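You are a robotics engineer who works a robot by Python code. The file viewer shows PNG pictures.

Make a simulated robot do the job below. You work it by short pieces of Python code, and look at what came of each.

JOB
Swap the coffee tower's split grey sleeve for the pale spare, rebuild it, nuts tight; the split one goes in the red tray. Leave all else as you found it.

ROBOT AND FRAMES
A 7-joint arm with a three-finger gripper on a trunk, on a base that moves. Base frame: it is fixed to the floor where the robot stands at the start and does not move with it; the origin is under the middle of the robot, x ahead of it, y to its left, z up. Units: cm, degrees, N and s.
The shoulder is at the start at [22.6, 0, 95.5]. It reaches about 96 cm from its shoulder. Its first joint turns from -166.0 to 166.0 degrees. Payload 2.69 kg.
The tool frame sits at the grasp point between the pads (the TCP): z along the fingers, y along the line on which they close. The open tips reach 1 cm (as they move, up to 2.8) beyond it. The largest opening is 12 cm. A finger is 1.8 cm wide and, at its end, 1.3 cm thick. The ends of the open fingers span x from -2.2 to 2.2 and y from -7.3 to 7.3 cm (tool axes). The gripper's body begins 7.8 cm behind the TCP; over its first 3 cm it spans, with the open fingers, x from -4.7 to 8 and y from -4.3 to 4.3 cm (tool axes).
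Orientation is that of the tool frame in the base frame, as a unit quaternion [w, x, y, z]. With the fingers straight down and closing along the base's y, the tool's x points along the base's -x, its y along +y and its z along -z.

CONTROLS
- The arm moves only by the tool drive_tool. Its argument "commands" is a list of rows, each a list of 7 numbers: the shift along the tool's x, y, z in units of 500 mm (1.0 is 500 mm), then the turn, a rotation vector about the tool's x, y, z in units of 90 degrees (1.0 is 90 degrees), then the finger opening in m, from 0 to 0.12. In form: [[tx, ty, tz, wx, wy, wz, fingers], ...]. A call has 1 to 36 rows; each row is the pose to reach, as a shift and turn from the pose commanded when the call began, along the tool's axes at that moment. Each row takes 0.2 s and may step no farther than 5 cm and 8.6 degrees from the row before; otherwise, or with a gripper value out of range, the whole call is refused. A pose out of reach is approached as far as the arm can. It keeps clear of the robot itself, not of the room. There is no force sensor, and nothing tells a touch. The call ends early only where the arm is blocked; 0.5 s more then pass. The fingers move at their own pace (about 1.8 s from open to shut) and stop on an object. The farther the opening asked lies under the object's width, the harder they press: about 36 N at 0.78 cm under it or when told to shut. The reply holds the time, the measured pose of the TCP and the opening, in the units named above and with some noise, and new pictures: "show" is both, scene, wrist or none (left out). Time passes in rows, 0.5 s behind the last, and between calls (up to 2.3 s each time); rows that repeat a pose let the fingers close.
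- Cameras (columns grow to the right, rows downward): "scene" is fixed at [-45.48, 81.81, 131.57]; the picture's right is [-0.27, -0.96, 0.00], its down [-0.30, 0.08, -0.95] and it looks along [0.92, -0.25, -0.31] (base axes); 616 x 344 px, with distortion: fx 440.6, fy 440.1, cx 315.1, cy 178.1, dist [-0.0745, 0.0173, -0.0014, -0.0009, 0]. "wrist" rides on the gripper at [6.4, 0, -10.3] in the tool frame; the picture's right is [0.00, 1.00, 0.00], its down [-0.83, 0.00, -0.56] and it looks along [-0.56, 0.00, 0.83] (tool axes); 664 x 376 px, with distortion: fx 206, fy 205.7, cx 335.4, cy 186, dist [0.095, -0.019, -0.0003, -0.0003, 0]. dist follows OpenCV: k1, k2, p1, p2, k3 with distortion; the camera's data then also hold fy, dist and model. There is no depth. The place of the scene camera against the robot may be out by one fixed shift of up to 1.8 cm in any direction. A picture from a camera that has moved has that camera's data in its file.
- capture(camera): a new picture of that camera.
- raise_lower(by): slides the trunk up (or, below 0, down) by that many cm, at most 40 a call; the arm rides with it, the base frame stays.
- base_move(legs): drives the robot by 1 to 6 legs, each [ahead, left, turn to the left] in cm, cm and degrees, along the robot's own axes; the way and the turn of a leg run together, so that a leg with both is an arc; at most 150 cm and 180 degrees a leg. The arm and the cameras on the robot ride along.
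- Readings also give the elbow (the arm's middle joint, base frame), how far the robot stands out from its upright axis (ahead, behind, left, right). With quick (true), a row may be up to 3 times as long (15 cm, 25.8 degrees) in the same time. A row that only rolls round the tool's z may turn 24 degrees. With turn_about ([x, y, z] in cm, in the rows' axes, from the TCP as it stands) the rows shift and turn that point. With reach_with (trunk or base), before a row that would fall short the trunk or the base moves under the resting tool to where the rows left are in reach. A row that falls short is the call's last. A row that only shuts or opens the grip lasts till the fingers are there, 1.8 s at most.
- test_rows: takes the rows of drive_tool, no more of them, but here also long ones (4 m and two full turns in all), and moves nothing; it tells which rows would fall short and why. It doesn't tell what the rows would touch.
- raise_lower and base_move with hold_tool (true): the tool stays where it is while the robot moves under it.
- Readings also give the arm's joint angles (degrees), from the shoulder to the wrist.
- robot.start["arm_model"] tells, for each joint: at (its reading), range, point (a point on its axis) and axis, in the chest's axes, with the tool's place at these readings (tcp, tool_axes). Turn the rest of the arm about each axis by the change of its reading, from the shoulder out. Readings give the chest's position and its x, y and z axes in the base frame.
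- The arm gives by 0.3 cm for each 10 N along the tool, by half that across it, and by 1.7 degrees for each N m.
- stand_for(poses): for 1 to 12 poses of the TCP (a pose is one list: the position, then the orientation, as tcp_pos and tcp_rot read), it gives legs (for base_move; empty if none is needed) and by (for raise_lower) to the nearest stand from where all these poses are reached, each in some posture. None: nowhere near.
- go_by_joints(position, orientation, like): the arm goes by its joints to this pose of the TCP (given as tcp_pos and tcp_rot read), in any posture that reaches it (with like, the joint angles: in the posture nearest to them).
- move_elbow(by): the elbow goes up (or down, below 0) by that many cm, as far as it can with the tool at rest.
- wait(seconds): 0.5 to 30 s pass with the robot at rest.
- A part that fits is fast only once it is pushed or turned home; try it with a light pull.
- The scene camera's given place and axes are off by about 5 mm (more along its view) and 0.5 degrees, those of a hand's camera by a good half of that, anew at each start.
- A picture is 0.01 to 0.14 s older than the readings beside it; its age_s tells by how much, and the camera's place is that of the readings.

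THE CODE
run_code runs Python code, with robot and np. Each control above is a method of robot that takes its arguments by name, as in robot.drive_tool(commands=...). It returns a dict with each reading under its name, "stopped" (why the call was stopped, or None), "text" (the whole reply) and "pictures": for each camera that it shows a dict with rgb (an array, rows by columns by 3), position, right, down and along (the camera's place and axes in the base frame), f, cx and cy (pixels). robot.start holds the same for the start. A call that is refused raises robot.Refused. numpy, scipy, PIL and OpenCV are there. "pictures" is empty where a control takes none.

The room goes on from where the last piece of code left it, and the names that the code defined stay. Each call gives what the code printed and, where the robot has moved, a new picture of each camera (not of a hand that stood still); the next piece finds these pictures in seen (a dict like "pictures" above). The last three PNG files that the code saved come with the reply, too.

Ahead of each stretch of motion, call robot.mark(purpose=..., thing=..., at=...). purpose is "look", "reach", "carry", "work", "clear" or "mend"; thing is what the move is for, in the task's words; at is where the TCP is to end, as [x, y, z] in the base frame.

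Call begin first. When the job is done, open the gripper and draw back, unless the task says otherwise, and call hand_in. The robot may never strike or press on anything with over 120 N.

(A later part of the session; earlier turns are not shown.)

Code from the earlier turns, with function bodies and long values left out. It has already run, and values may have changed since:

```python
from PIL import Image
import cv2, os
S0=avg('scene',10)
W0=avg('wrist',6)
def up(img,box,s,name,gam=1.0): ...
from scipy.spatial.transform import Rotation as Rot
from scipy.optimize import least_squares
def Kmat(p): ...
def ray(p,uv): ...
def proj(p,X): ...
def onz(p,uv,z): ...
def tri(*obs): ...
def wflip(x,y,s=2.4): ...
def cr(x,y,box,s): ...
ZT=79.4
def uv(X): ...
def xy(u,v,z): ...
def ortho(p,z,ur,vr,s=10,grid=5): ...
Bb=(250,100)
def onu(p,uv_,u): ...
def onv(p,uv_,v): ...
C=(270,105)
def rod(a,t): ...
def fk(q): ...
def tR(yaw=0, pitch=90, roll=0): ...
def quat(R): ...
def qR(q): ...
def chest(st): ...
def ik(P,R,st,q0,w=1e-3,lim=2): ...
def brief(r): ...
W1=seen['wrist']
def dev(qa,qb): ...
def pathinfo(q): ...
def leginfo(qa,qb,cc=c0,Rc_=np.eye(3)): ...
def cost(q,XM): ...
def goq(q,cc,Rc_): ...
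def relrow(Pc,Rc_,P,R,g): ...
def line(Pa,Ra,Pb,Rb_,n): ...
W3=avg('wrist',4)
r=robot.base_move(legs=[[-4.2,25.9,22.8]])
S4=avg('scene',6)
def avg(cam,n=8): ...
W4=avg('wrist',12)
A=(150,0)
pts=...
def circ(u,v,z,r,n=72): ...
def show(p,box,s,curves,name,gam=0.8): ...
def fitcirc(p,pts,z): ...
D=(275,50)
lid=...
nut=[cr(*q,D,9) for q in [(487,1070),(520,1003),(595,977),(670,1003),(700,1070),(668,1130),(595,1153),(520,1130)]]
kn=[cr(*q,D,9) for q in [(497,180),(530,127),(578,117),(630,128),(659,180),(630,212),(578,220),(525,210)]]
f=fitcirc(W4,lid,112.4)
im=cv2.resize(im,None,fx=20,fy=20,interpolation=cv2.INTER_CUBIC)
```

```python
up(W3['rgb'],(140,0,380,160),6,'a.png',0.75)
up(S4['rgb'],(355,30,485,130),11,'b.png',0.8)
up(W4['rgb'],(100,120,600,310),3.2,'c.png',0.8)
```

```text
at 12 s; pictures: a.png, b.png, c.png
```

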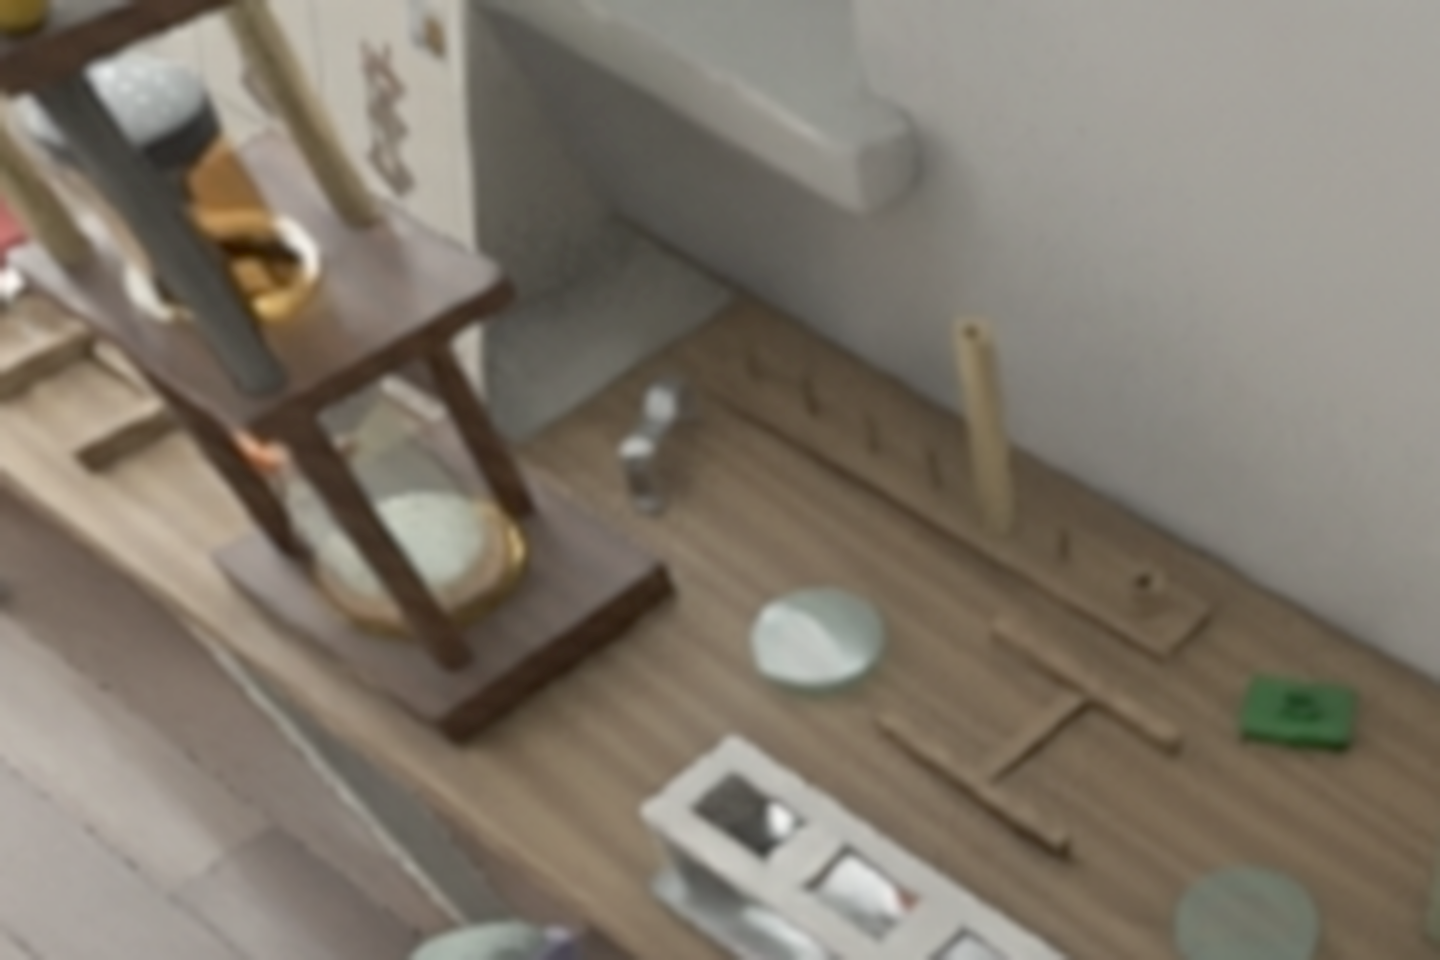

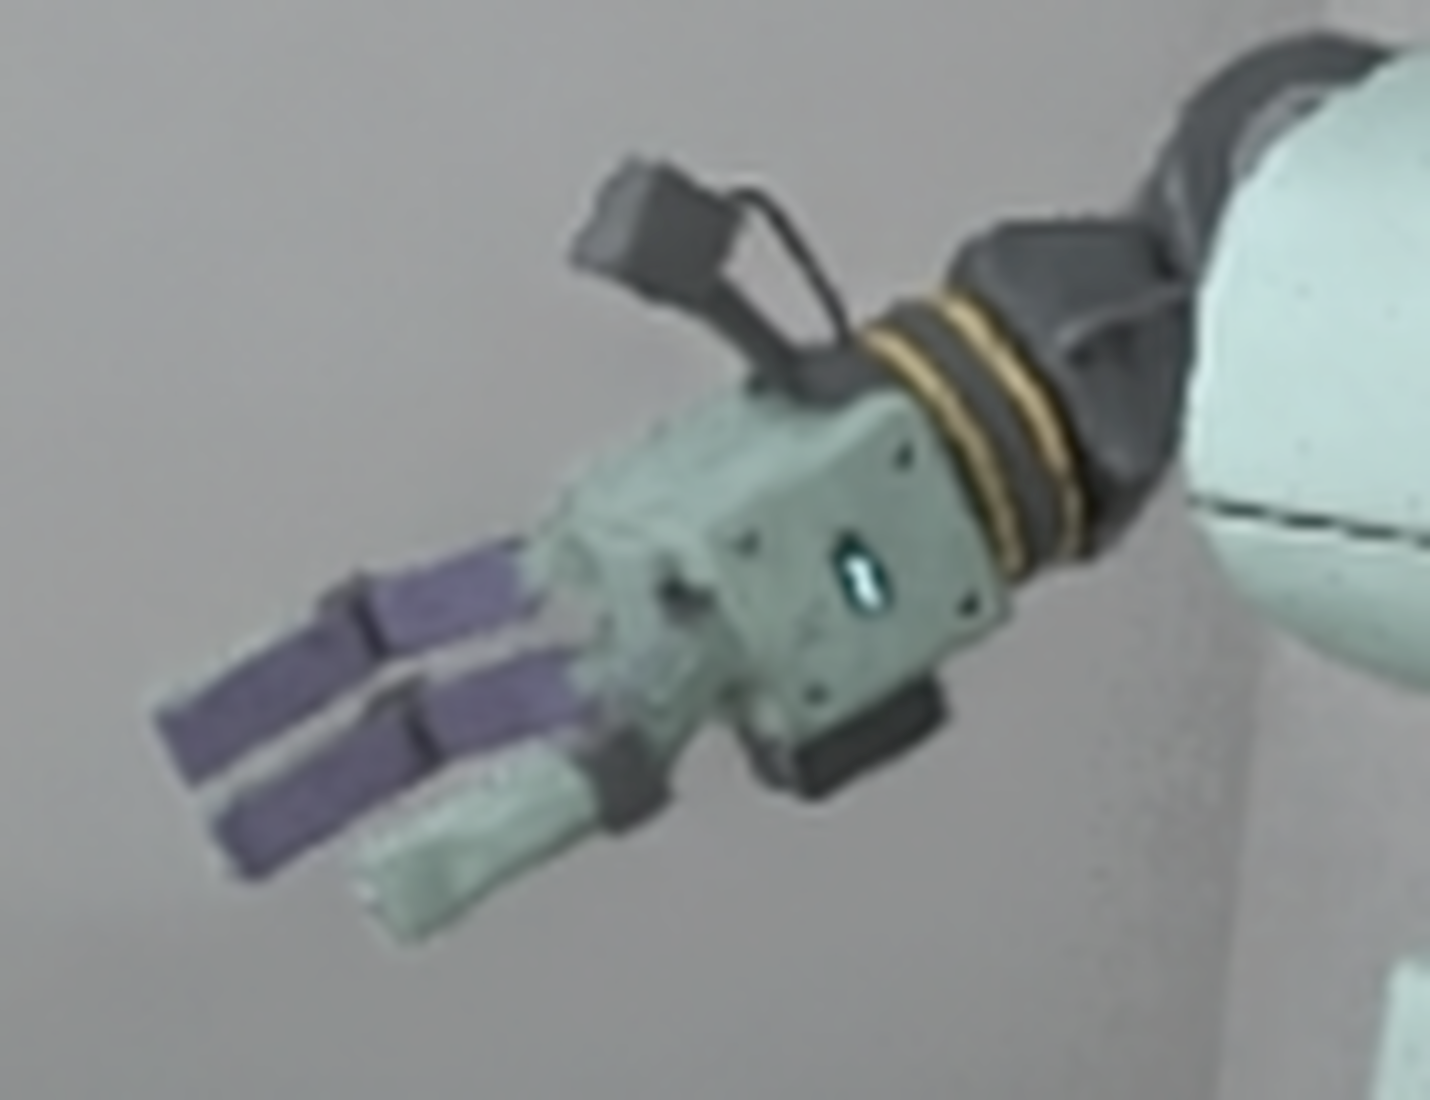

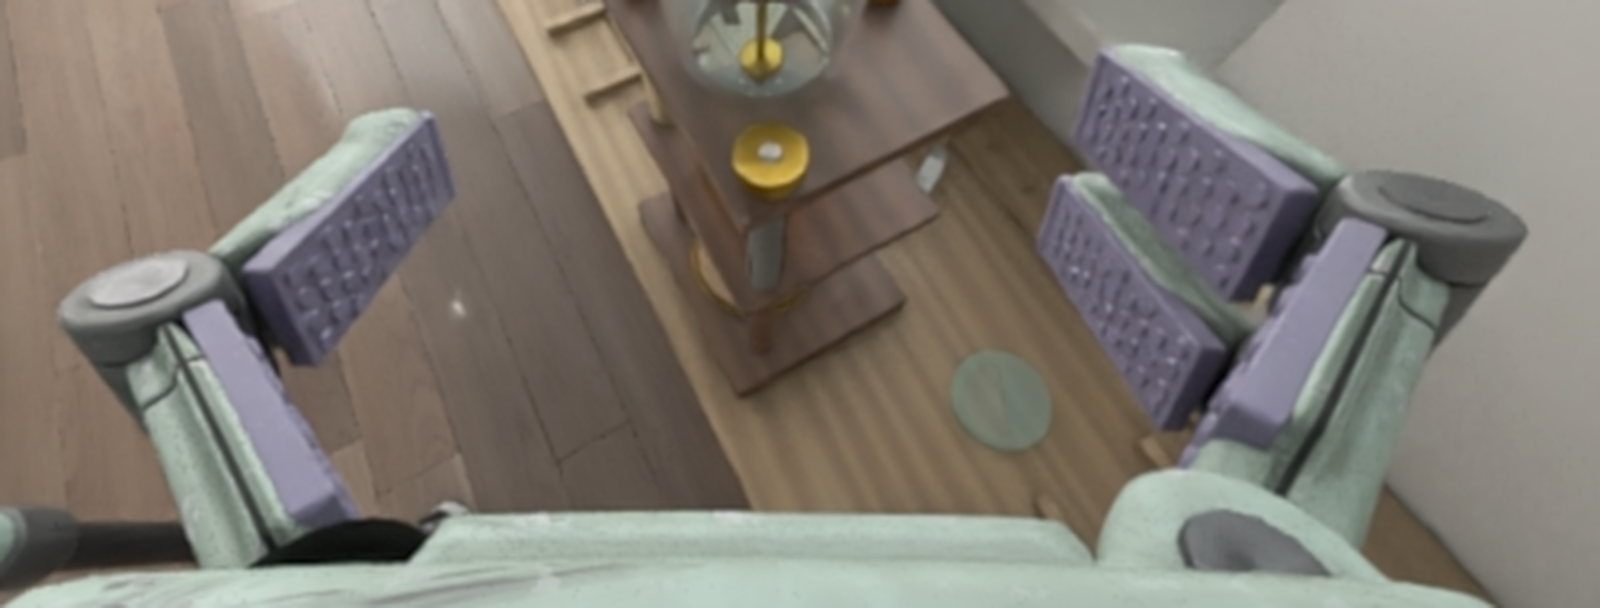

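```python
Pt=np.array(r['tcp_pos']); Rt=qR(r['tcp_rot'])
def totool(p,Pt,Rt):
    q=dict(p); q['position']=Rt.T@(p['position']-Pt)
    for k in ('right','down','along'): q[k]=Rt.T@p[k]
    return q
WT=totool(W4,Pt,Rt); print(WT['position'],np.round(WT['right'],4).tolist(),np.round(WT['down'],4).tolist(),np.round(WT['along'],4).tolist())
WT0=totool(W0,np.array(robot.start['tcp_pos']),qR(robot.start['tcp_rot'])); print(WT0['position'],np.round(WT0['right'],4).tolist(),np.round(WT0['down'],4).tolist(),np.round(WT0['along'],4).tolist())
E=(100,120)
pads=[((432,115),-6,.9,1),((455,193),-6,-.9,1),((270,275),-6,.9,0),((312,365),-6,-.9,0),((1101,50),6,2.2,1),((1074,137),6,.4,1),((1283,192),6,2.2,0),((1226,300),6,.4,0),((1060,178),6,-.4,1),((1036,245),6,-2.2,1),((1203,350),6,-.4,0),((1160,428),6,-2.2,0)]
for q,y,x,tip in pads:
    o,d=ray(WT,cr(*q,E,3.2)); print(x,y,tip,o+d*(y-o[1])/d[1])
F=(140,0)
print('sill',[(u,onu(W3,cr(862,148,F,6),u)) for u in (86,88,90)], [(u,onu(W3,cr(912,120,F,6),u)) for u in (92.5,93)])
print('sill tri',[uv(tri((W3,cr(862,148,F,6)),(S0,cr(280,445,Bb,6)))[0])])
X,e=tri((W3,cr(972,331,F,6)),(W0,wflip(28,256))); print('spare top',uv(X),e)
X,e=tri((W3,cr(998,522,F,6)),(W0,wflip(192,368))); print('spare bot',uv(X),e)
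for n,a,b in [('mould BL',(733,738),(115,592)),('mould FL',(643,808),(81,698))]:
    X,e=tri((W3,cr(*a,F,6)),(W0,wflip(*b))); print(n,uv(X),e)
X,e=tri((W3,cr(455,745,F,6)),(W4,cr(818,1095,A,4.5))); print('baseFR',uv(X),e)
X,e=tri((W3,cr(245,415,F,6)),(W4,cr(820,975,A,4.5))); print('midFR',uv(X),e)
X,e=tri((W3,cr(512,277,F,6)),(W4,cr(1094,840,A,4.5))); print('midBR',uv(X),e)
X,e=tri((W3,cr(818,636,F,6)),(W4,cr(1183,1102,A,4.5)),(W0,wflip(124,514))); print('disc',uv(X),e)
for pt in [(882,718),(1065,845),(995,622),(1178,738)]: print('H',uv(onz(W3,cr(*pt,F,6),80.3)))
```

```text
[  6.43   0.07 -10.19] [0.0036, 1.0, 0.0002] [-0.8316, 0.0031, -0.5553] [-0.5553, 0.0018, 0.8316]
[  6.3   -0.11 -10.29] [0.0026, 1.0, -0.0006] [-0.8314, 0.0017, -0.5557] [-0.5557, 0.0019, 0.8314]
0.9 -6 1 [ 0.86 -6.    1.42]
-0.9 -6 1 [-0.86 -6.    1.4 ]
0.9 -6 0 [ 0.94 -6.   -3.44]
-0.9 -6 0 [-0.6 -6.  -3.5]
2.2 6 1 [2.33 6.   0.97]
0.4 6 1 [0.69 6.   0.93]
2.2 6 0 [ 2.34  6.   -3.64]
0.4 6 0 [ 0.76  6.   -3.65]
-0.4 6 1 [-0.21  6.    0.97]
-2.2 6 1 [-1.92  6.    1.1 ]
-0.4 6 0 [-0.07  6.   -3.7 ]
-2.2 6 0 [-1.69  6.   -3.66]
sill [(86, array([86.  , 15.52, 96.7 ])), (88, array([88.  , 17.86, 95.18])), (90, array([90.  , 20.2 , 93.66]))] [(92.5, array([92.5 , 19.24, 94.09])), (93, array([93.  , 19.79, 93.74]))]
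sill tri [array([90.43, 20.84, 92.89])]
spare top [88.56 13.04 89.06] [0.13, 0.13]
spare bot [87.72 12.29 79.75] [0.12, 0.12]
mould BL [66.52  9.83 82.57] [0.12, 0.12]
mould FL [61.31 10.37 82.06] [0.14, 0.14]
baseFR [59.49 23.25 79.01] [0.05, 0.05]
midFR [60.57 24.2  94.52] [0.19, 0.19]
midBR [72.85 23.84 94.24] [0.15, 0.15]
disc [75.29 14.05 79.49] [0.34, 0.07, 0.31]
H [73.08  7.37 80.3 ]
H [72.61 -4.83 80.3 ]
H [81.56  7.25 80.3 ]
H [81.2  -5.06 80.3 ]
at 12 s; pictures: none, as the robot has not moved
```

```python
LOG=[]; VIEWS={'W0':W0,'W1':W1,'W3':W3,'W4':W4}
CP=np.array(r['tcp_pos'],float); CR=qR(r['tcp_rot']); CG=12.0
def tip(w): return 2.8-5.8+np.sqrt(5.8**2-((w-3.6)/2)**2)
def plan(wps,acc=1.3):
    # wps: dicts P,R,g (opening from the start of that leg),v (cm per row),w (deg per row),b (blend at its end)
    nodes=[dict(P=CP,R=CR,b=0)]; g=CG
    for w in wps:
        n=dict(P=np.array(w.get('P',nodes[-1]['P']),float),R=w.get('R',nodes[-1]['R']),v=w.get('v',4.2),w=w.get('w',8.0),b=w.get('b',0),g=w.get('g',g),rv=w.get('rv')); g=n['g']
        if n['rv'] is not None: n['R']=nodes[-1]['R']@Rot.from_rotvec(np.radians(n['rv'])).as_matrix()
        else: n['rv']=np.degrees(Rot.from_matrix(nodes[-1]['R'].T@n['R']).as_rotvec())
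        nodes.append(n)
    def at(i,s):
        a,b=nodes[i-1],nodes[i]; return a['P']+(b['P']-a['P'])*s, a['R']@Rot.from_rotvec(np.radians(np.array(b['rv'])*s)).as_matrix()
    def mix(A_,B_,s): return A_[0]+(B_[0]-A_[0])*s, A_[1]@Rot.from_rotvec(Rot.from_matrix(A_[1].T@B_[1]).as_rotvec()*s).as_matrix()
    Ls=[0]+[max(np.linalg.norm(nodes[i]['P']-nodes[i-1]['P']),1e-6) for i in range(1,len(nodes))]
    D=[]; N=len(nodes)-1
    for i in range(1,N+1):
        s0=min(.5,nodes[i-1]['b']/Ls[i]); s1=1-(min(.5,nodes[i]['b']/Ls[i]) if i<N else 0)
        n=nodes[i]
        for s in np.linspace(s0,s1,80)[(0 if i==1 else 1):]: D.append((*at(i,s),n['v'],n['w'],n['g'],False))
        if i<N and n['b']>0:
            m=nodes[i+1]; s2=min(.5,n['b']/Ls[i+1])
            for t in np.linspace(0,1,30)[1:]:
                D.append((*mix(at(i,s1+(1-s1)*t),at(i+1,s2*t),t),n['v']+(m['v']-n['v'])*t,min(n['w'],m['w']),n['g'] if t<.5 else m['g'],False))
    P=np.array([d[0] for d in D]); RR=Rot.from_matrix([d[1] for d in D])
    dl=np.linalg.norm(np.diff(P,axis=0),axis=1); da=np.degrees((RR[:-1].inv()*RR[1:]).magnitude())
    vv=np.array([d[2] for d in D[1:]]); ww=np.array([d[3] for d in D[1:]])
    ds=np.maximum(np.maximum(dl,da*4.2/np.maximum(ww,8.0)),1e-9); sp=ds/np.maximum(np.maximum(dl/vv,da/ww),1e-10); sp[ds<2e-9]=4.2
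    sp=np.r_[0.3,sp]; sp[-1]=0.15
    for i in range(1,len(sp)): sp[i]=min(sp[i],np.sqrt(sp[i-1]**2+2*acc*ds[i-1]))
    for i in range(len(sp)-2,-1,-1): sp[i]=min(sp[i],np.sqrt(sp[i+1]**2+2*acc*ds[i]))
    T=np.r_[0,np.cumsum(ds/((sp[1:]+sp[:-1])/2))]; n=max(1,int(np.ceil(T[-1]))); out=[]
    for t in np.linspace(0,T[-1],n+1)[1:]:
        j=min(max(np.searchsorted(T,t),1),len(T)-1); s=np.clip((t-T[j-1])/max(T[j]-T[j-1],1e-12),0,1)
        p,R_=mix(D[j-1][:2],D[j][:2],s); out.append((p,R_,D[j][4]))
    out[-1]=(nodes[-1]['P'],nodes[-1]['R'],nodes[-1]['g'])
    return out
def rowsof(poses):
    rows=[relrow(CP,CR,*p) for p in poses]
    return rows
def err(r):
    dp=np.array(r['tcp_pos'])-CP; dr=np.degrees(Rot.from_matrix(qR(r['tcp_rot'])@CR.T).as_rotvec())
    return uv(dp),uv(dr)
def send(poses,quiet=False,**kw):
    global CP,CR,CG,r
    k=int(np.ceil(len(poses)/36)); m=int(np.ceil(len(poses)/k))
    for i in range(0,len(poses),m):
        ch=poses[i:i+m]; r=robot.drive_tool(commands=rowsof(ch),**kw)
        CP,CR,CG=np.array(ch[-1][0]),ch[-1][1],ch[-1][2]
        dp,dr=err(r); LOG.append((CP,CR,CG,r['tcp_pos'],r['tcp_rot'],r['grip_width'],r['joint angles']))
        if not quiet: print('t%.1f n%d at'%(r['time'],len(ch)),uv(CP),'dp',dp,'dr',dr,'g',r['grip_width'],'q',np.round(r['joint angles']).astype(int),'elb',np.round(uv(r['elbow'])),'trunk',r['trunk travel left (down, up)'][1])
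        if r['stopped'] or np.linalg.norm(dp)>1.5:
            print('STOP',r['stopped'],r['text']); raise RuntimeError('stopped')
    return r
def move(*wps,test=True,acc=1.3,**kw):
    ps=plan(wps,acc)
    if test:
        idx=np.unique(np.round(np.linspace(0,len(ps)-1,min(36,len(ps)))).astype(int))
        t=robot.test_rows(commands=rowsof([ps[i] for i in idx]))['text']
        if 'every row' not in t: raise RuntimeError(t)
    return send(ps,**kw)
def grip(g,**kw): return send([(CP,CR,g)],**kw)
def mark(purpose,thing,P): robot.mark(purpose=purpose,thing=thing,at=[round(float(x),1) for x in P])
def snap(name,n=4):
    p=avg('wrist',n); p['CP']=CP.copy(); p['CR']=CR.copy(); p['tcp']=np.array(r['tcp_pos']); p['rot']=qR(r['tcp_rot']); p['g']=r['grip_width']; VIEWS[name]=p; return p
W4.update(CP=CP.copy(),CR=CR.copy(),tcp=CP.copy(),rot=CR.copy(),g=12.01)
for q,x in [((1435,200),2.4),((1255,545),2.8),((138,282),1.1)]:
    o,d=ray(WT,cr(*q,E,3.2)); print(o+d*(x-o[0])/d[0])
Rj=tR(60,32,180); Jax=xy(65.3,31.2,108.85); Pj=Jax-0.85*Rj[:,2]
mark('reach','water jar with its lid on top of the coffee tower',Pj)
move(dict(P=Pj-5.5*Rj[:,2],R=Rj,g=11,v=3))
W5=snap('W5'); S5=avg('scene',6)
up(W5['rgb'],(180,0,500,290),4.5,'a.png',0.85); up(S5['rgb'],(270,70,420,200),9,'b.png',0.8)
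```

```text
[ 2.4   7.31 -3.89]
[ 2.8   2.82 -8.03]
[ 1.1  -7.21 -3.75]
t14.1 n6 at [ 62.61  26.54 112.21] dp [ 0.13  0.08 -0.16] dr [0.16 0.02 0.02] g 11.01 q [ 93  98 -58 124 -43  57 -24] elb [ 25.  -9. 110.] trunk 0.0
at 14 s; pictures: scene, wrist, a.png, b.png
```

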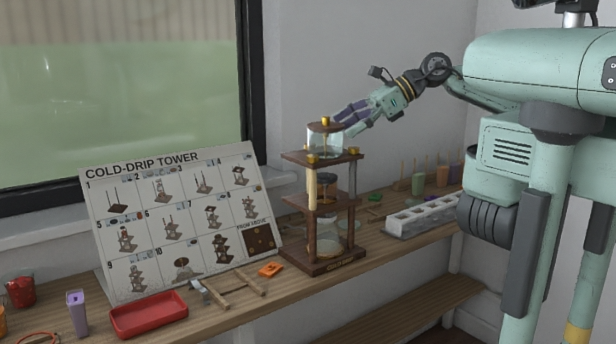

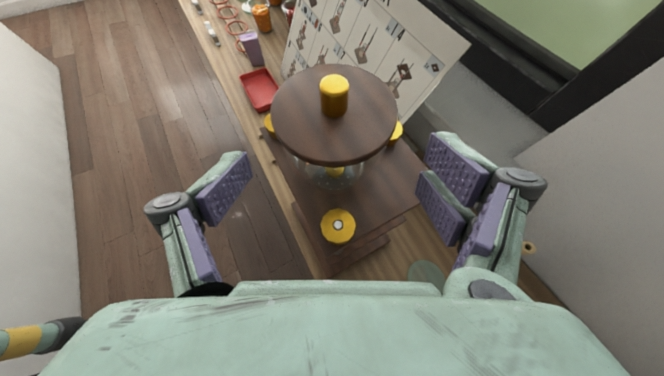

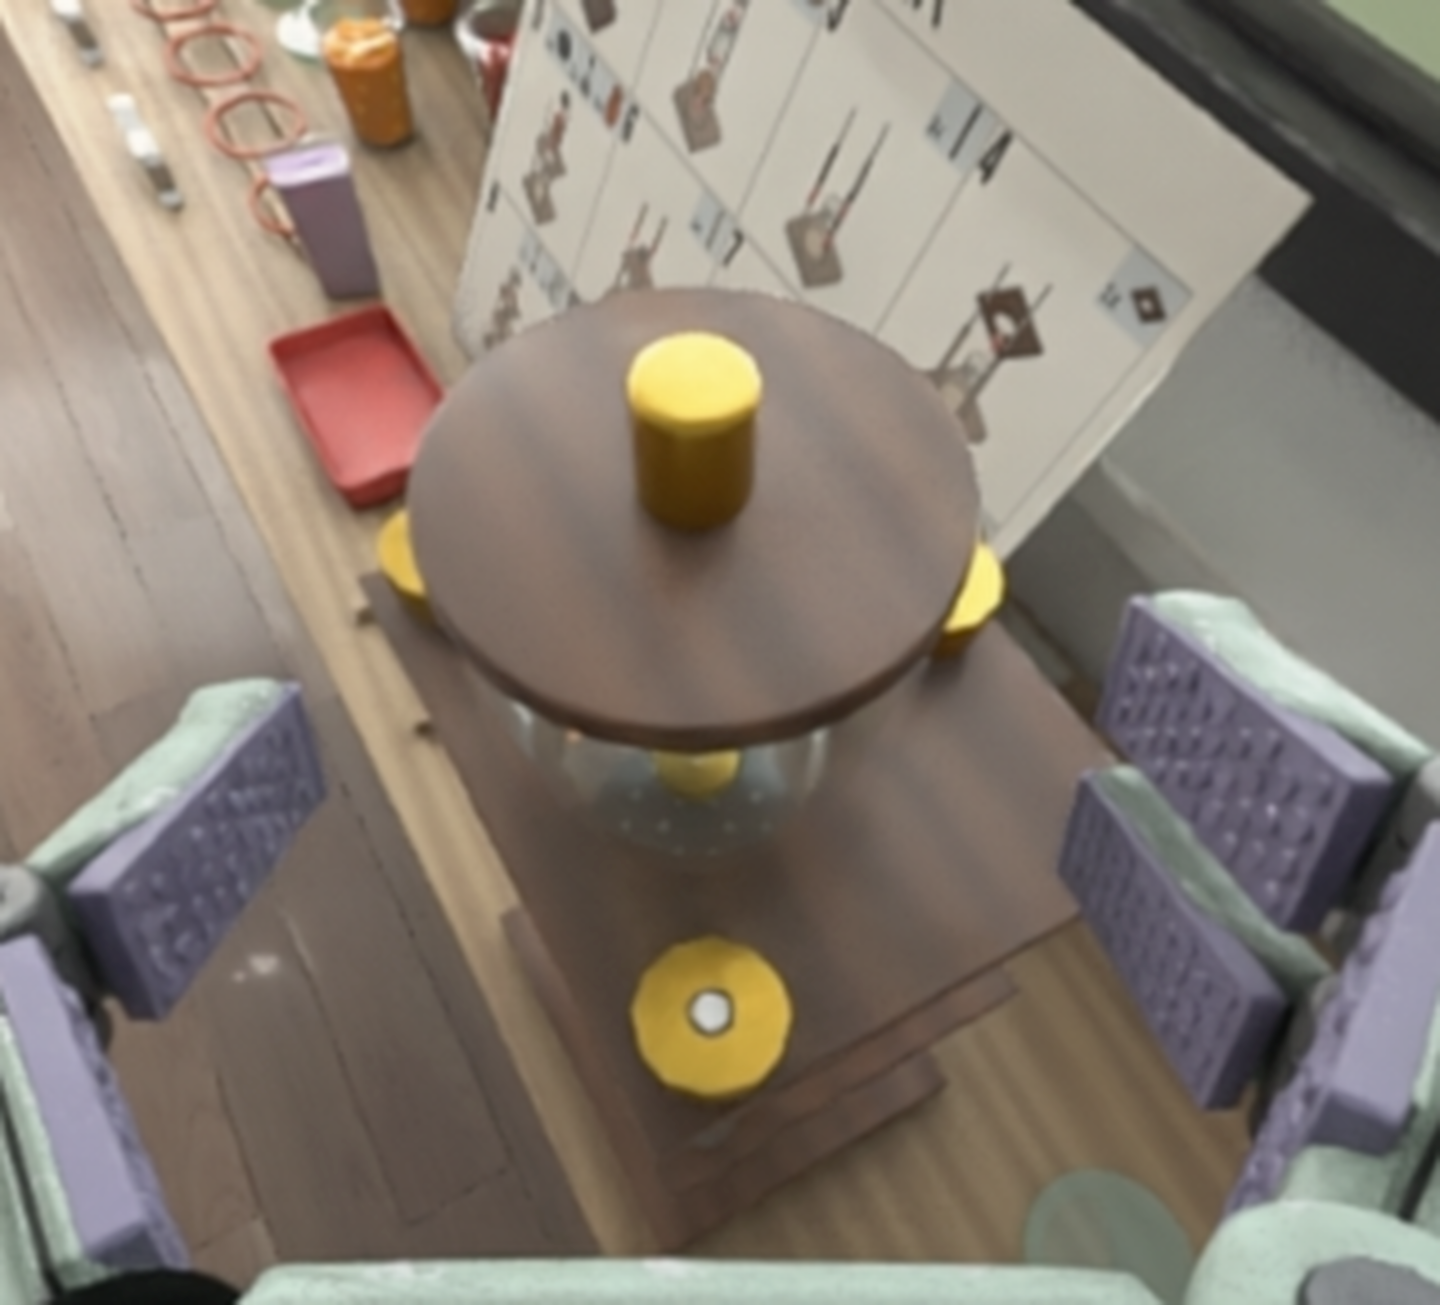

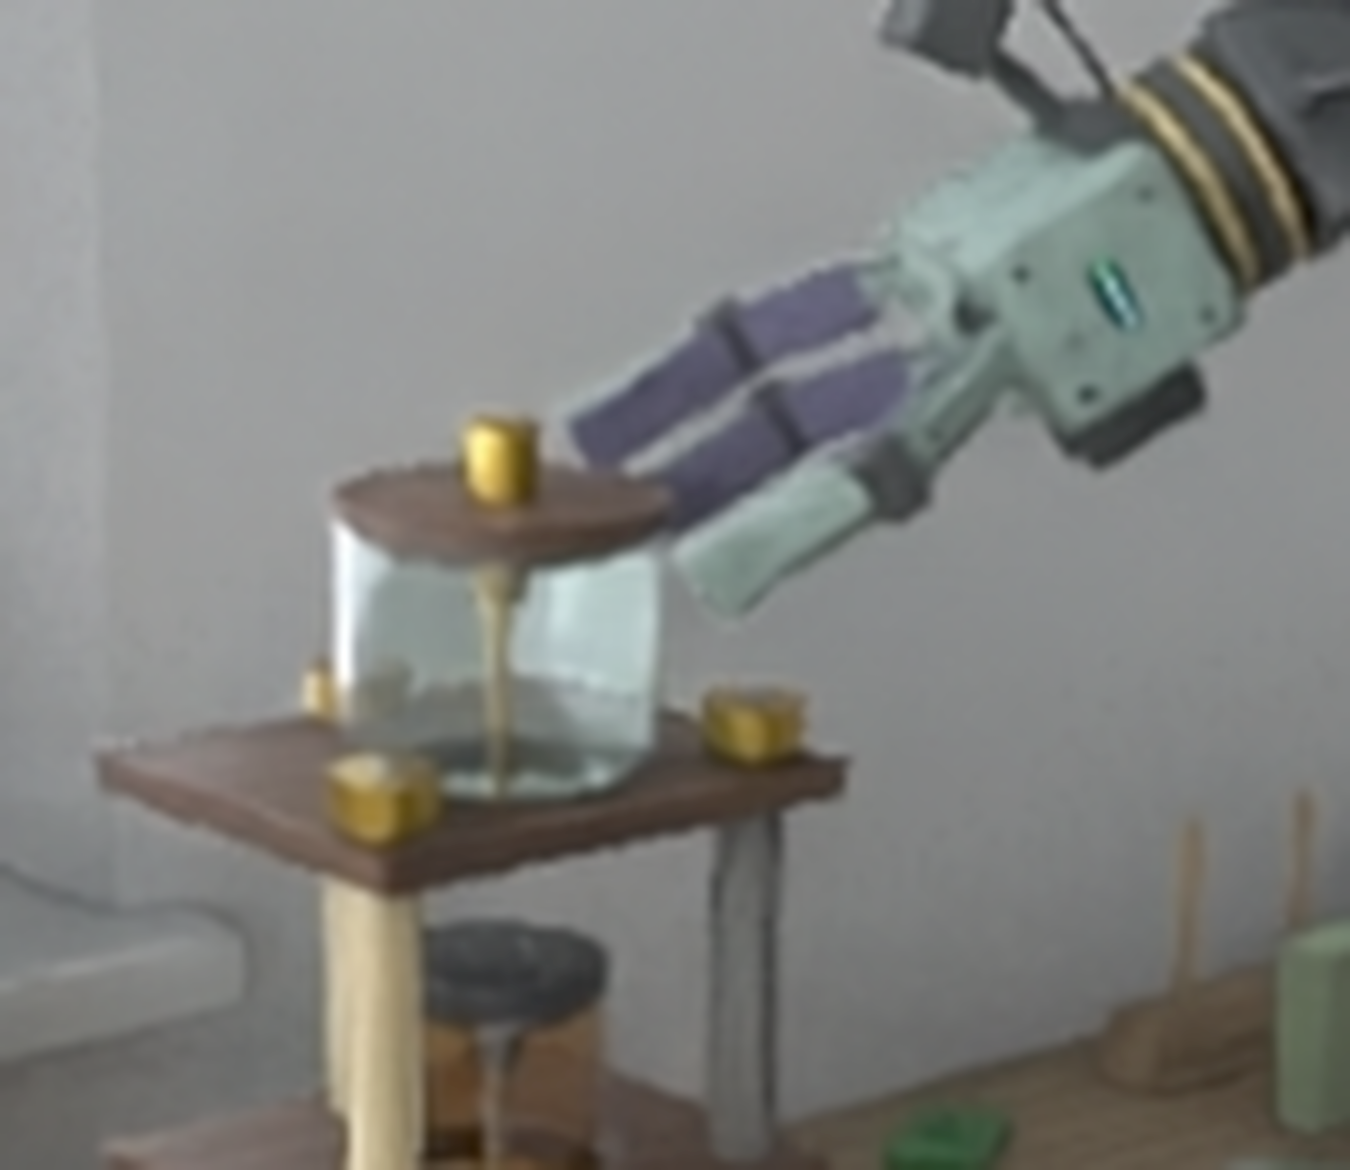

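```python
np.set_printoptions(precision=3)
for n in ('W4','W5'):
    p=VIEWS[n]; a=totool(p,p['CP'],p['CR']); b=totool(p,p['tcp'],p['rot']); print(n,a['position'],b['position'],a['along'],b['along'],p['sd'])
cch=np.array(r['chest position']); Rch=np.array(r['chest axes']).T; pf,Rf,_,_=fk(np.array(r['joint angles'])); print(Rch@pf+cch, r['tcp_pos'],CP, totool(W5,Rch@pf+cch,Rch@Rf)['position'])
for i in range(3): print(robot.capture(camera='wrist')['pictures']['wrist']['position'])
np.set_printoptions(precision=2)
def yellow(p,thr=40):
    f=p['f32']; return (f[...,0]+f[...,1])/2-f[...,2]
up(W5['rgb'],(300,190,380,260),16,'a.png',0.9)
up(W4['rgb'],(310,145,370,195),20,'b.png',0.9)
up(S5['rgb'],(325,100,385,150),22,'c.png',0.8)
```

```text
W4 [  6.426   0.073 -10.192] [  6.426   0.073 -10.192] [-0.555  0.002  0.832] [-0.555  0.002  0.832] [0. 0. 0.]
W5 [  6.525   0.02  -10.212] [  6.617  -0.072 -10.399] [-0.553 -0.001  0.833] [-0.555  0.001  0.832] [0. 0. 0.]
[ 47.386  48.876 112.166] [47.52, 48.85, 112.05] [ 47.432  48.724 112.215] [  6.518   0.065 -10.343]
[ 46.8   43.56 123.16]
[ 46.8   43.56 123.16]
[ 46.8   43.56 123.16]
at 14 s; pictures: a.png, b.png, c.png
```

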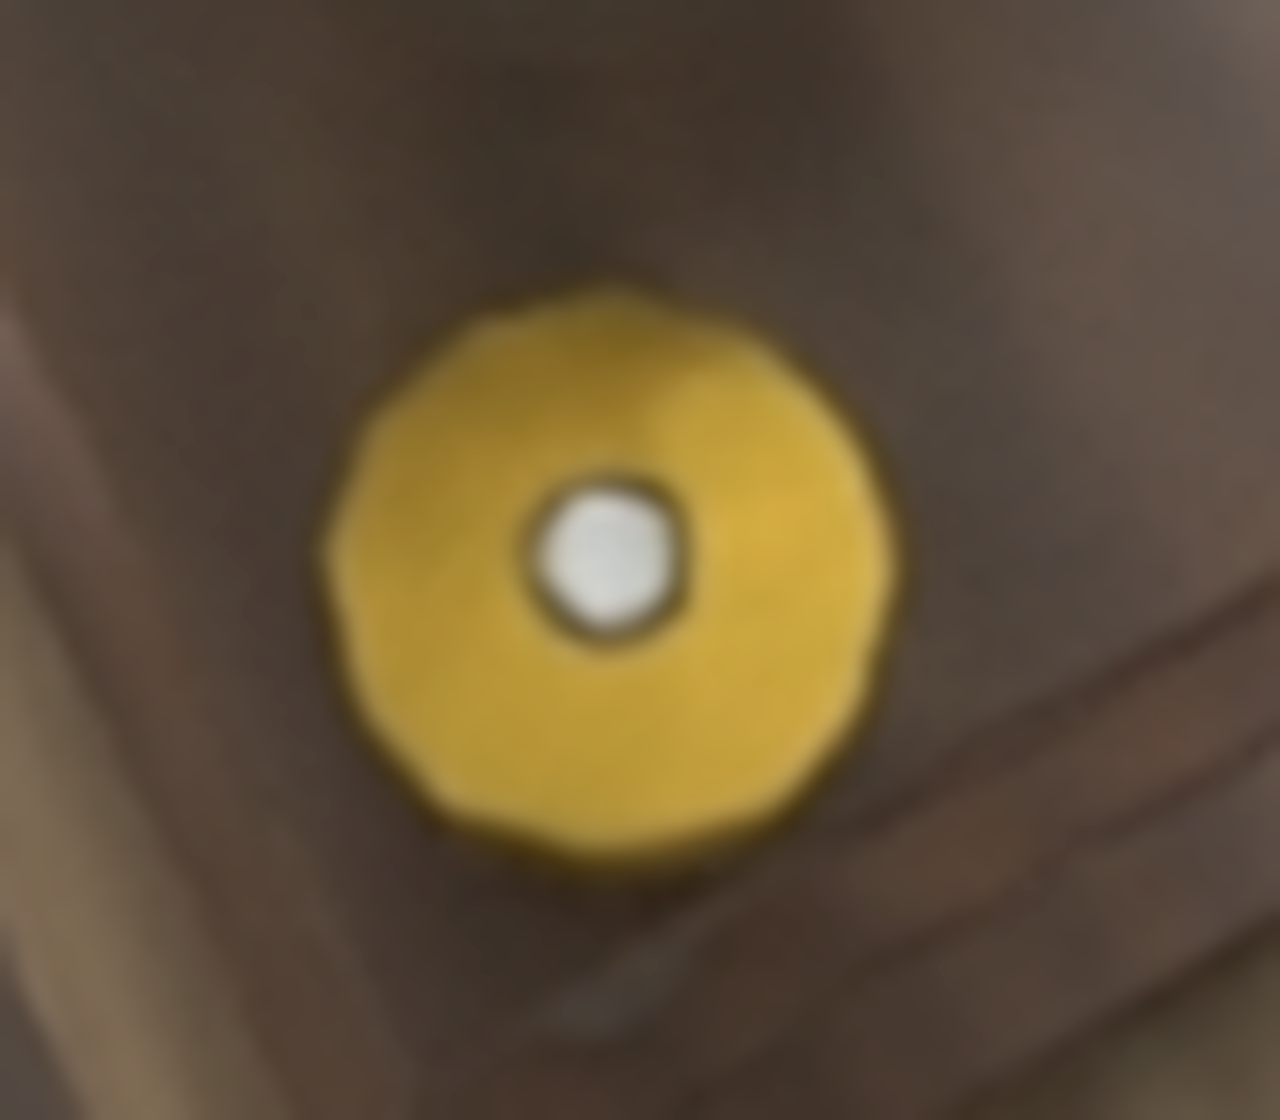

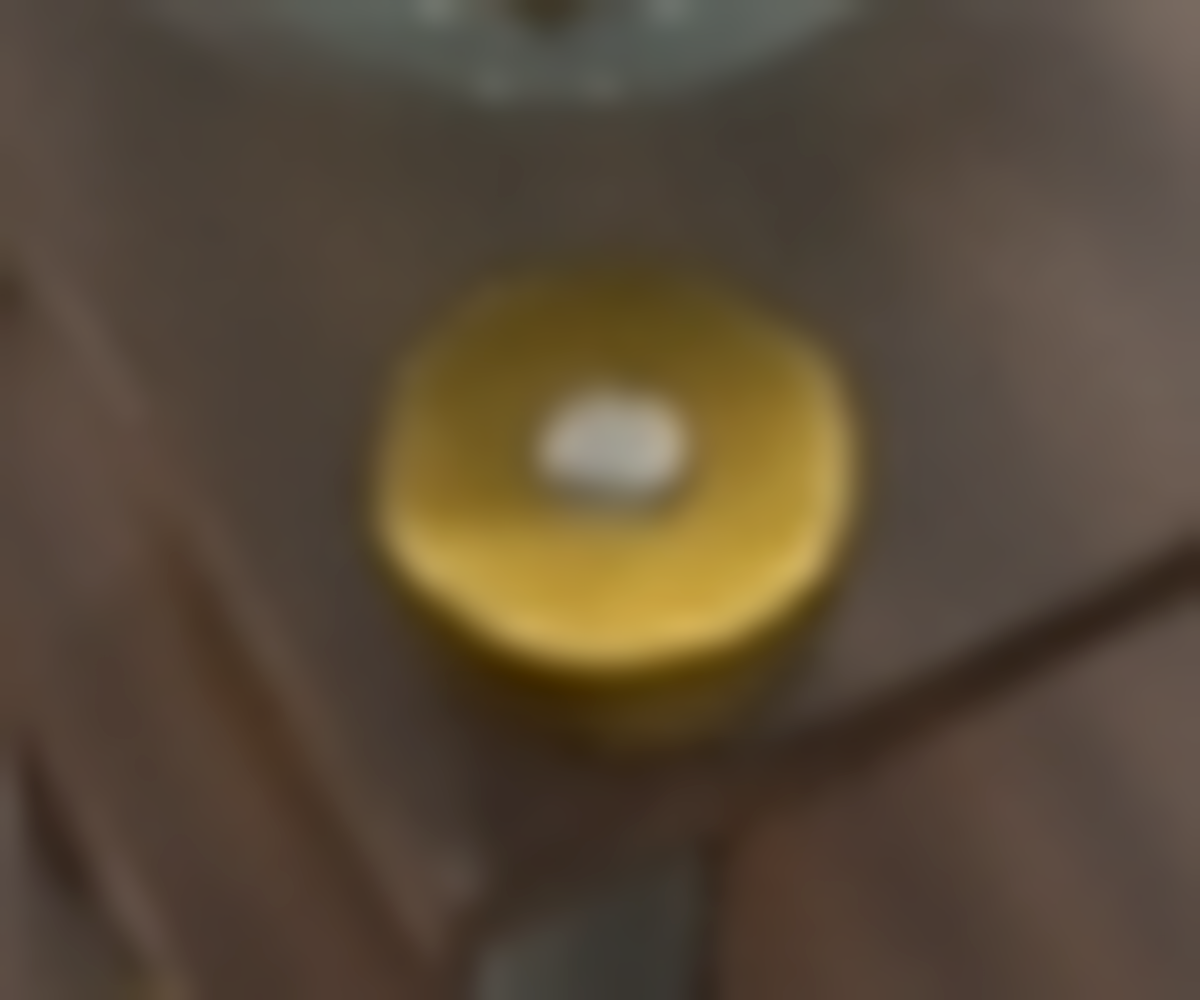

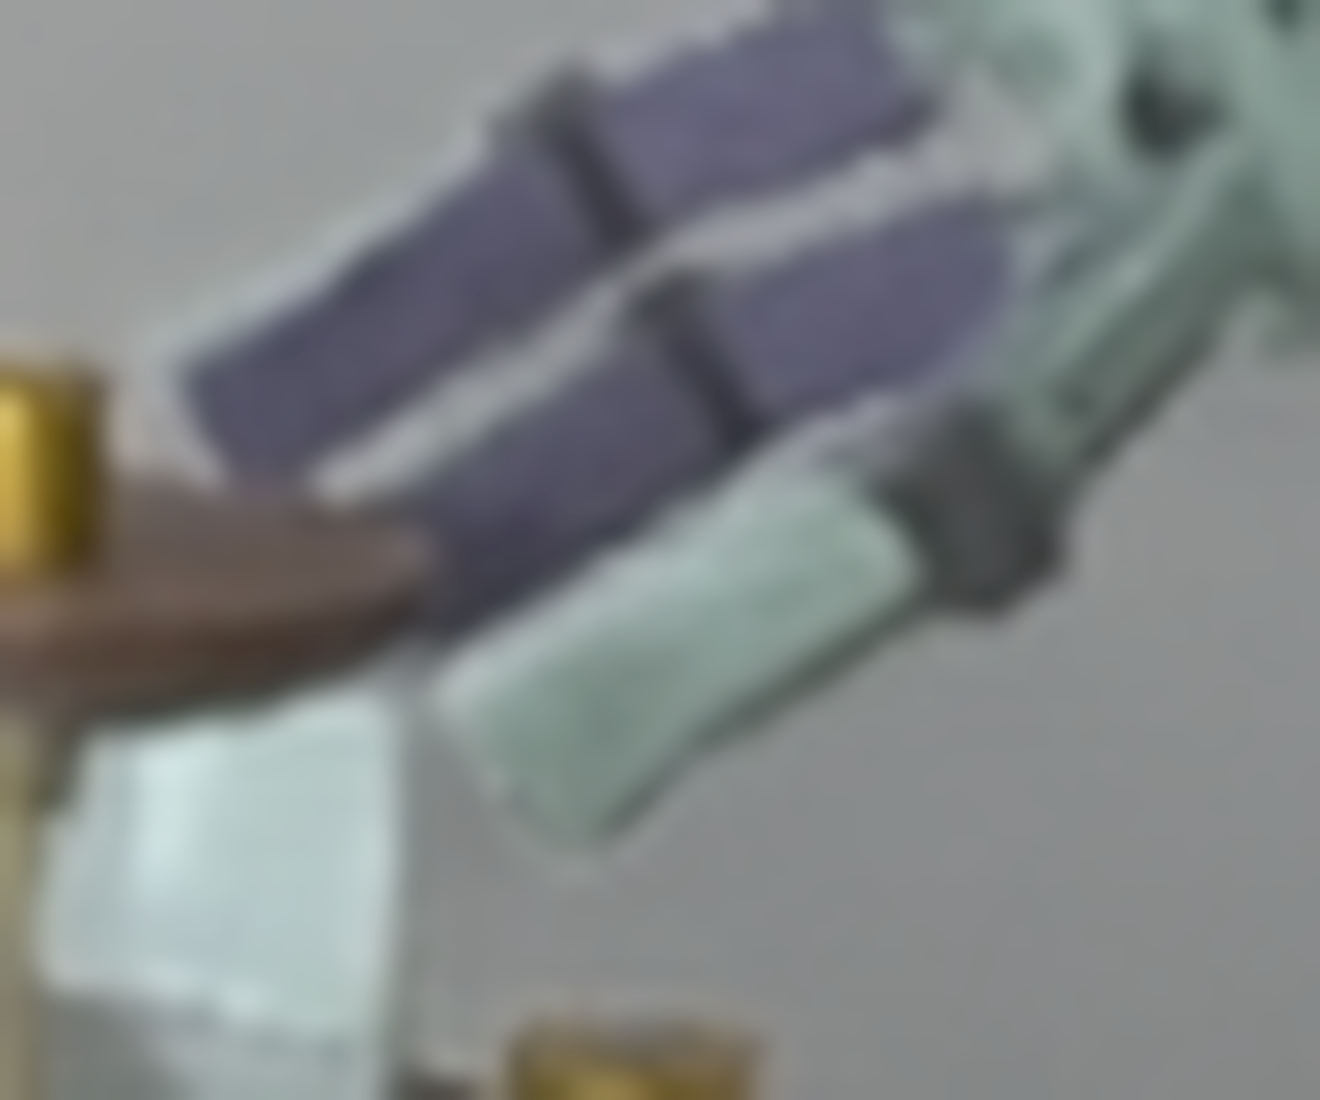

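```python
MP0=np.array([6.4,0,-10.3]); a_=np.arctan2(0.5555,0.8315)
MR0=np.stack([[0,1,0],[-np.cos(a_),0,-np.sin(a_)],[-np.sin(a_),0,np.cos(a_)]],1)
def camat(P,R,m,base=W4):
    q=dict(base); q['position']=P+R@(MP0+m[:3]); M=R@Rot.from_rotvec(np.radians(m[3:6])).as_matrix()@MR0
    q['right'],q['down'],q['along']=M.T; return q
G=(180,0)
padobs=[(cr(*q,E,3.2),np.sign(y),x,t,12.01) for q,y,x,t in pads]
p5=[((297,685),-6,.9,1),((326,785),-6,-.9,1),((105,897),-6,.9,0),((160,1015),-6,-.9,0),((1133,600),6,2.2,1),((1097,725),6,.4,1),((1360,785),6,2.2,0),((1292,930),6,.4,0),((1085,775),6,-.4,1),((1058,875),6,-2.2,1),((1255,1005),6,-.4,0),((1205,1105),6,-2.2,0)]
padobs+=[(cr(*q,G,4.5),np.sign(y),x,t,11.01) for q,y,x,t in p5]
def padres(m,e):
    cam=camat(np.zeros(3),np.eye(3),m); out=[]
    for q,s,x,t,g in padobs:
        xc=0 if s<0 else (1.3 if x>0 else -1.3); xx=xc+np.sign(x-xc)*e[0]
        z=(1.0+e[3] if g>11.5 else 1.0+e[3]+e[2])-(0 if t else e[1])
        out+=list((proj(cam,[xx,s*g/2,z])[0]-q)/0.8)
    return np.array(out)
s=least_squares(lambda x:np.r_[padres(x[:6],x[6:]),x[:3]/.25,x[3:6]/.3,x[9]/.1],np.r_[np.zeros(6),.85,4.7,.45,0]); print(s.x,np.std(s.fun),tip(11)-tip(12))
MM=s.x[:6].copy()
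def vw(n):
    p=VIEWS[n]; return camat(p['CP'],p['CR'],MM,p)
w4,w5=vw('W4'),vw('W5')
X,e=tri((w4,cr(612,447,(310,145),20)),(w5,cr(607,556,(300,190),16))); print('rodFR',uv(X),e)
X,e=tri((w4,cr(615,470,(310,145),20)),(w5,cr(610,572,(300,190),16))); print('nutFR',uv(X),e)
X,e=tri((w4,cr(578,168,D,9)),(w5,cr(694,378,G,4.5))); print('knob',uv(X),e)
lid5=[cr(*q,G,4.5) for q in [(406,510),(450,385),(560,312),(690,287),(830,315),(935,385),(981,515),(945,620),(840,698),(690,728),(545,695),(440,610)]]
for z in (112.2,112.4,112.6): print(z,fitcirc(w4,lid,z),fitcirc(w5,lid5,z))
for z in (114.2,114.4): print(z,uv(onz(w4,cr(578,168,D,9),z)),uv(onz(w5,cr(694,378,G,4.5),z)))
# scene camera check on the finger tip
tp=CP+CR@np.array([2.2,5.5,1.45]); print(proj(S5,tp),cr(183,378,(325,100),22))
tp=CP+CR@np.array([-0.9,-6.8,1.45]); print(proj(S5,tp),cr(580,850,(325,100),22))
```

```text
[-0.26 -0.11 -0.09 -0.15  0.5  -0.56  0.81  4.7   0.4   0.01] 1.1673391991997573 0.46654228682545895
rodFR [ 61.97  25.02 107.48] [0.02, 0.02]
nutFR [ 61.97  24.99 107.28] [0.02, 0.02]
knob [ 64.35  29.84 115.33] [0.0, 0.0]
112.2 [65.37 31.44  4.31  0.05] [65.17 31.23  4.32  0.02]
112.4 [65.24 31.22  4.26  0.05] [65.07 31.06  4.24  0.02]
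112.6 [65.1  31.    4.2   0.05] [64.96 30.88  4.16  0.02]
114.2 [ 65.22  31.29 114.2 ] [ 65.04  31.05 114.2 ]
114.4 [ 65.07  31.03 114.4 ] [ 64.92  30.83 114.4 ]
[[331.61 115.82]] (332.84090909090907, 116.70454545454545)
[[349.48 137.95]] (350.8863636363636, 138.1590909090909)
at 14 s; pictures: none, as the robot has not moved
```

```python
Jax=xy(65.2,31.0,109.05); Pj=Jax-0.8*Rj[:,2]
mark('reach','water jar with its lid on top of the coffee tower',Pj)
move(dict(P=Pj,R=Rj,g=10,v=2))
S6=avg('scene',4)
grip(7.3)
W6=snap('W6'); S7=avg('scene',6)
up(W6['rgb'],(180,30,500,300),4.5,'a.png',0.85); up(S6['rgb'],(280,90,400,180),11,'b.png',0.8); up(S7['rgb'],(280,90,400,180),11,'c.png',0.8)
```

```text
t15.3 n4 at [ 64.86  30.41 109.47] dp [-0.01 -0.01  0.08] dr [ 0.18 -0.04  0.09] g 9.99 q [ 89 100 -64 127 -47  48 -21] elb [ 28.  -8. 112.] trunk 0.0
t16.2 n1 at [ 64.86  30.41 109.47] dp [-0.05 -0.    0.09] dr [ 0.28 -0.    0.13] g 8.52 q [ 89 100 -64 127 -47  48 -21] elb [ 28.  -9. 112.] trunk 0.0
at 16 s; pictures: scene, wrist, a.png, b.png, c.png
```

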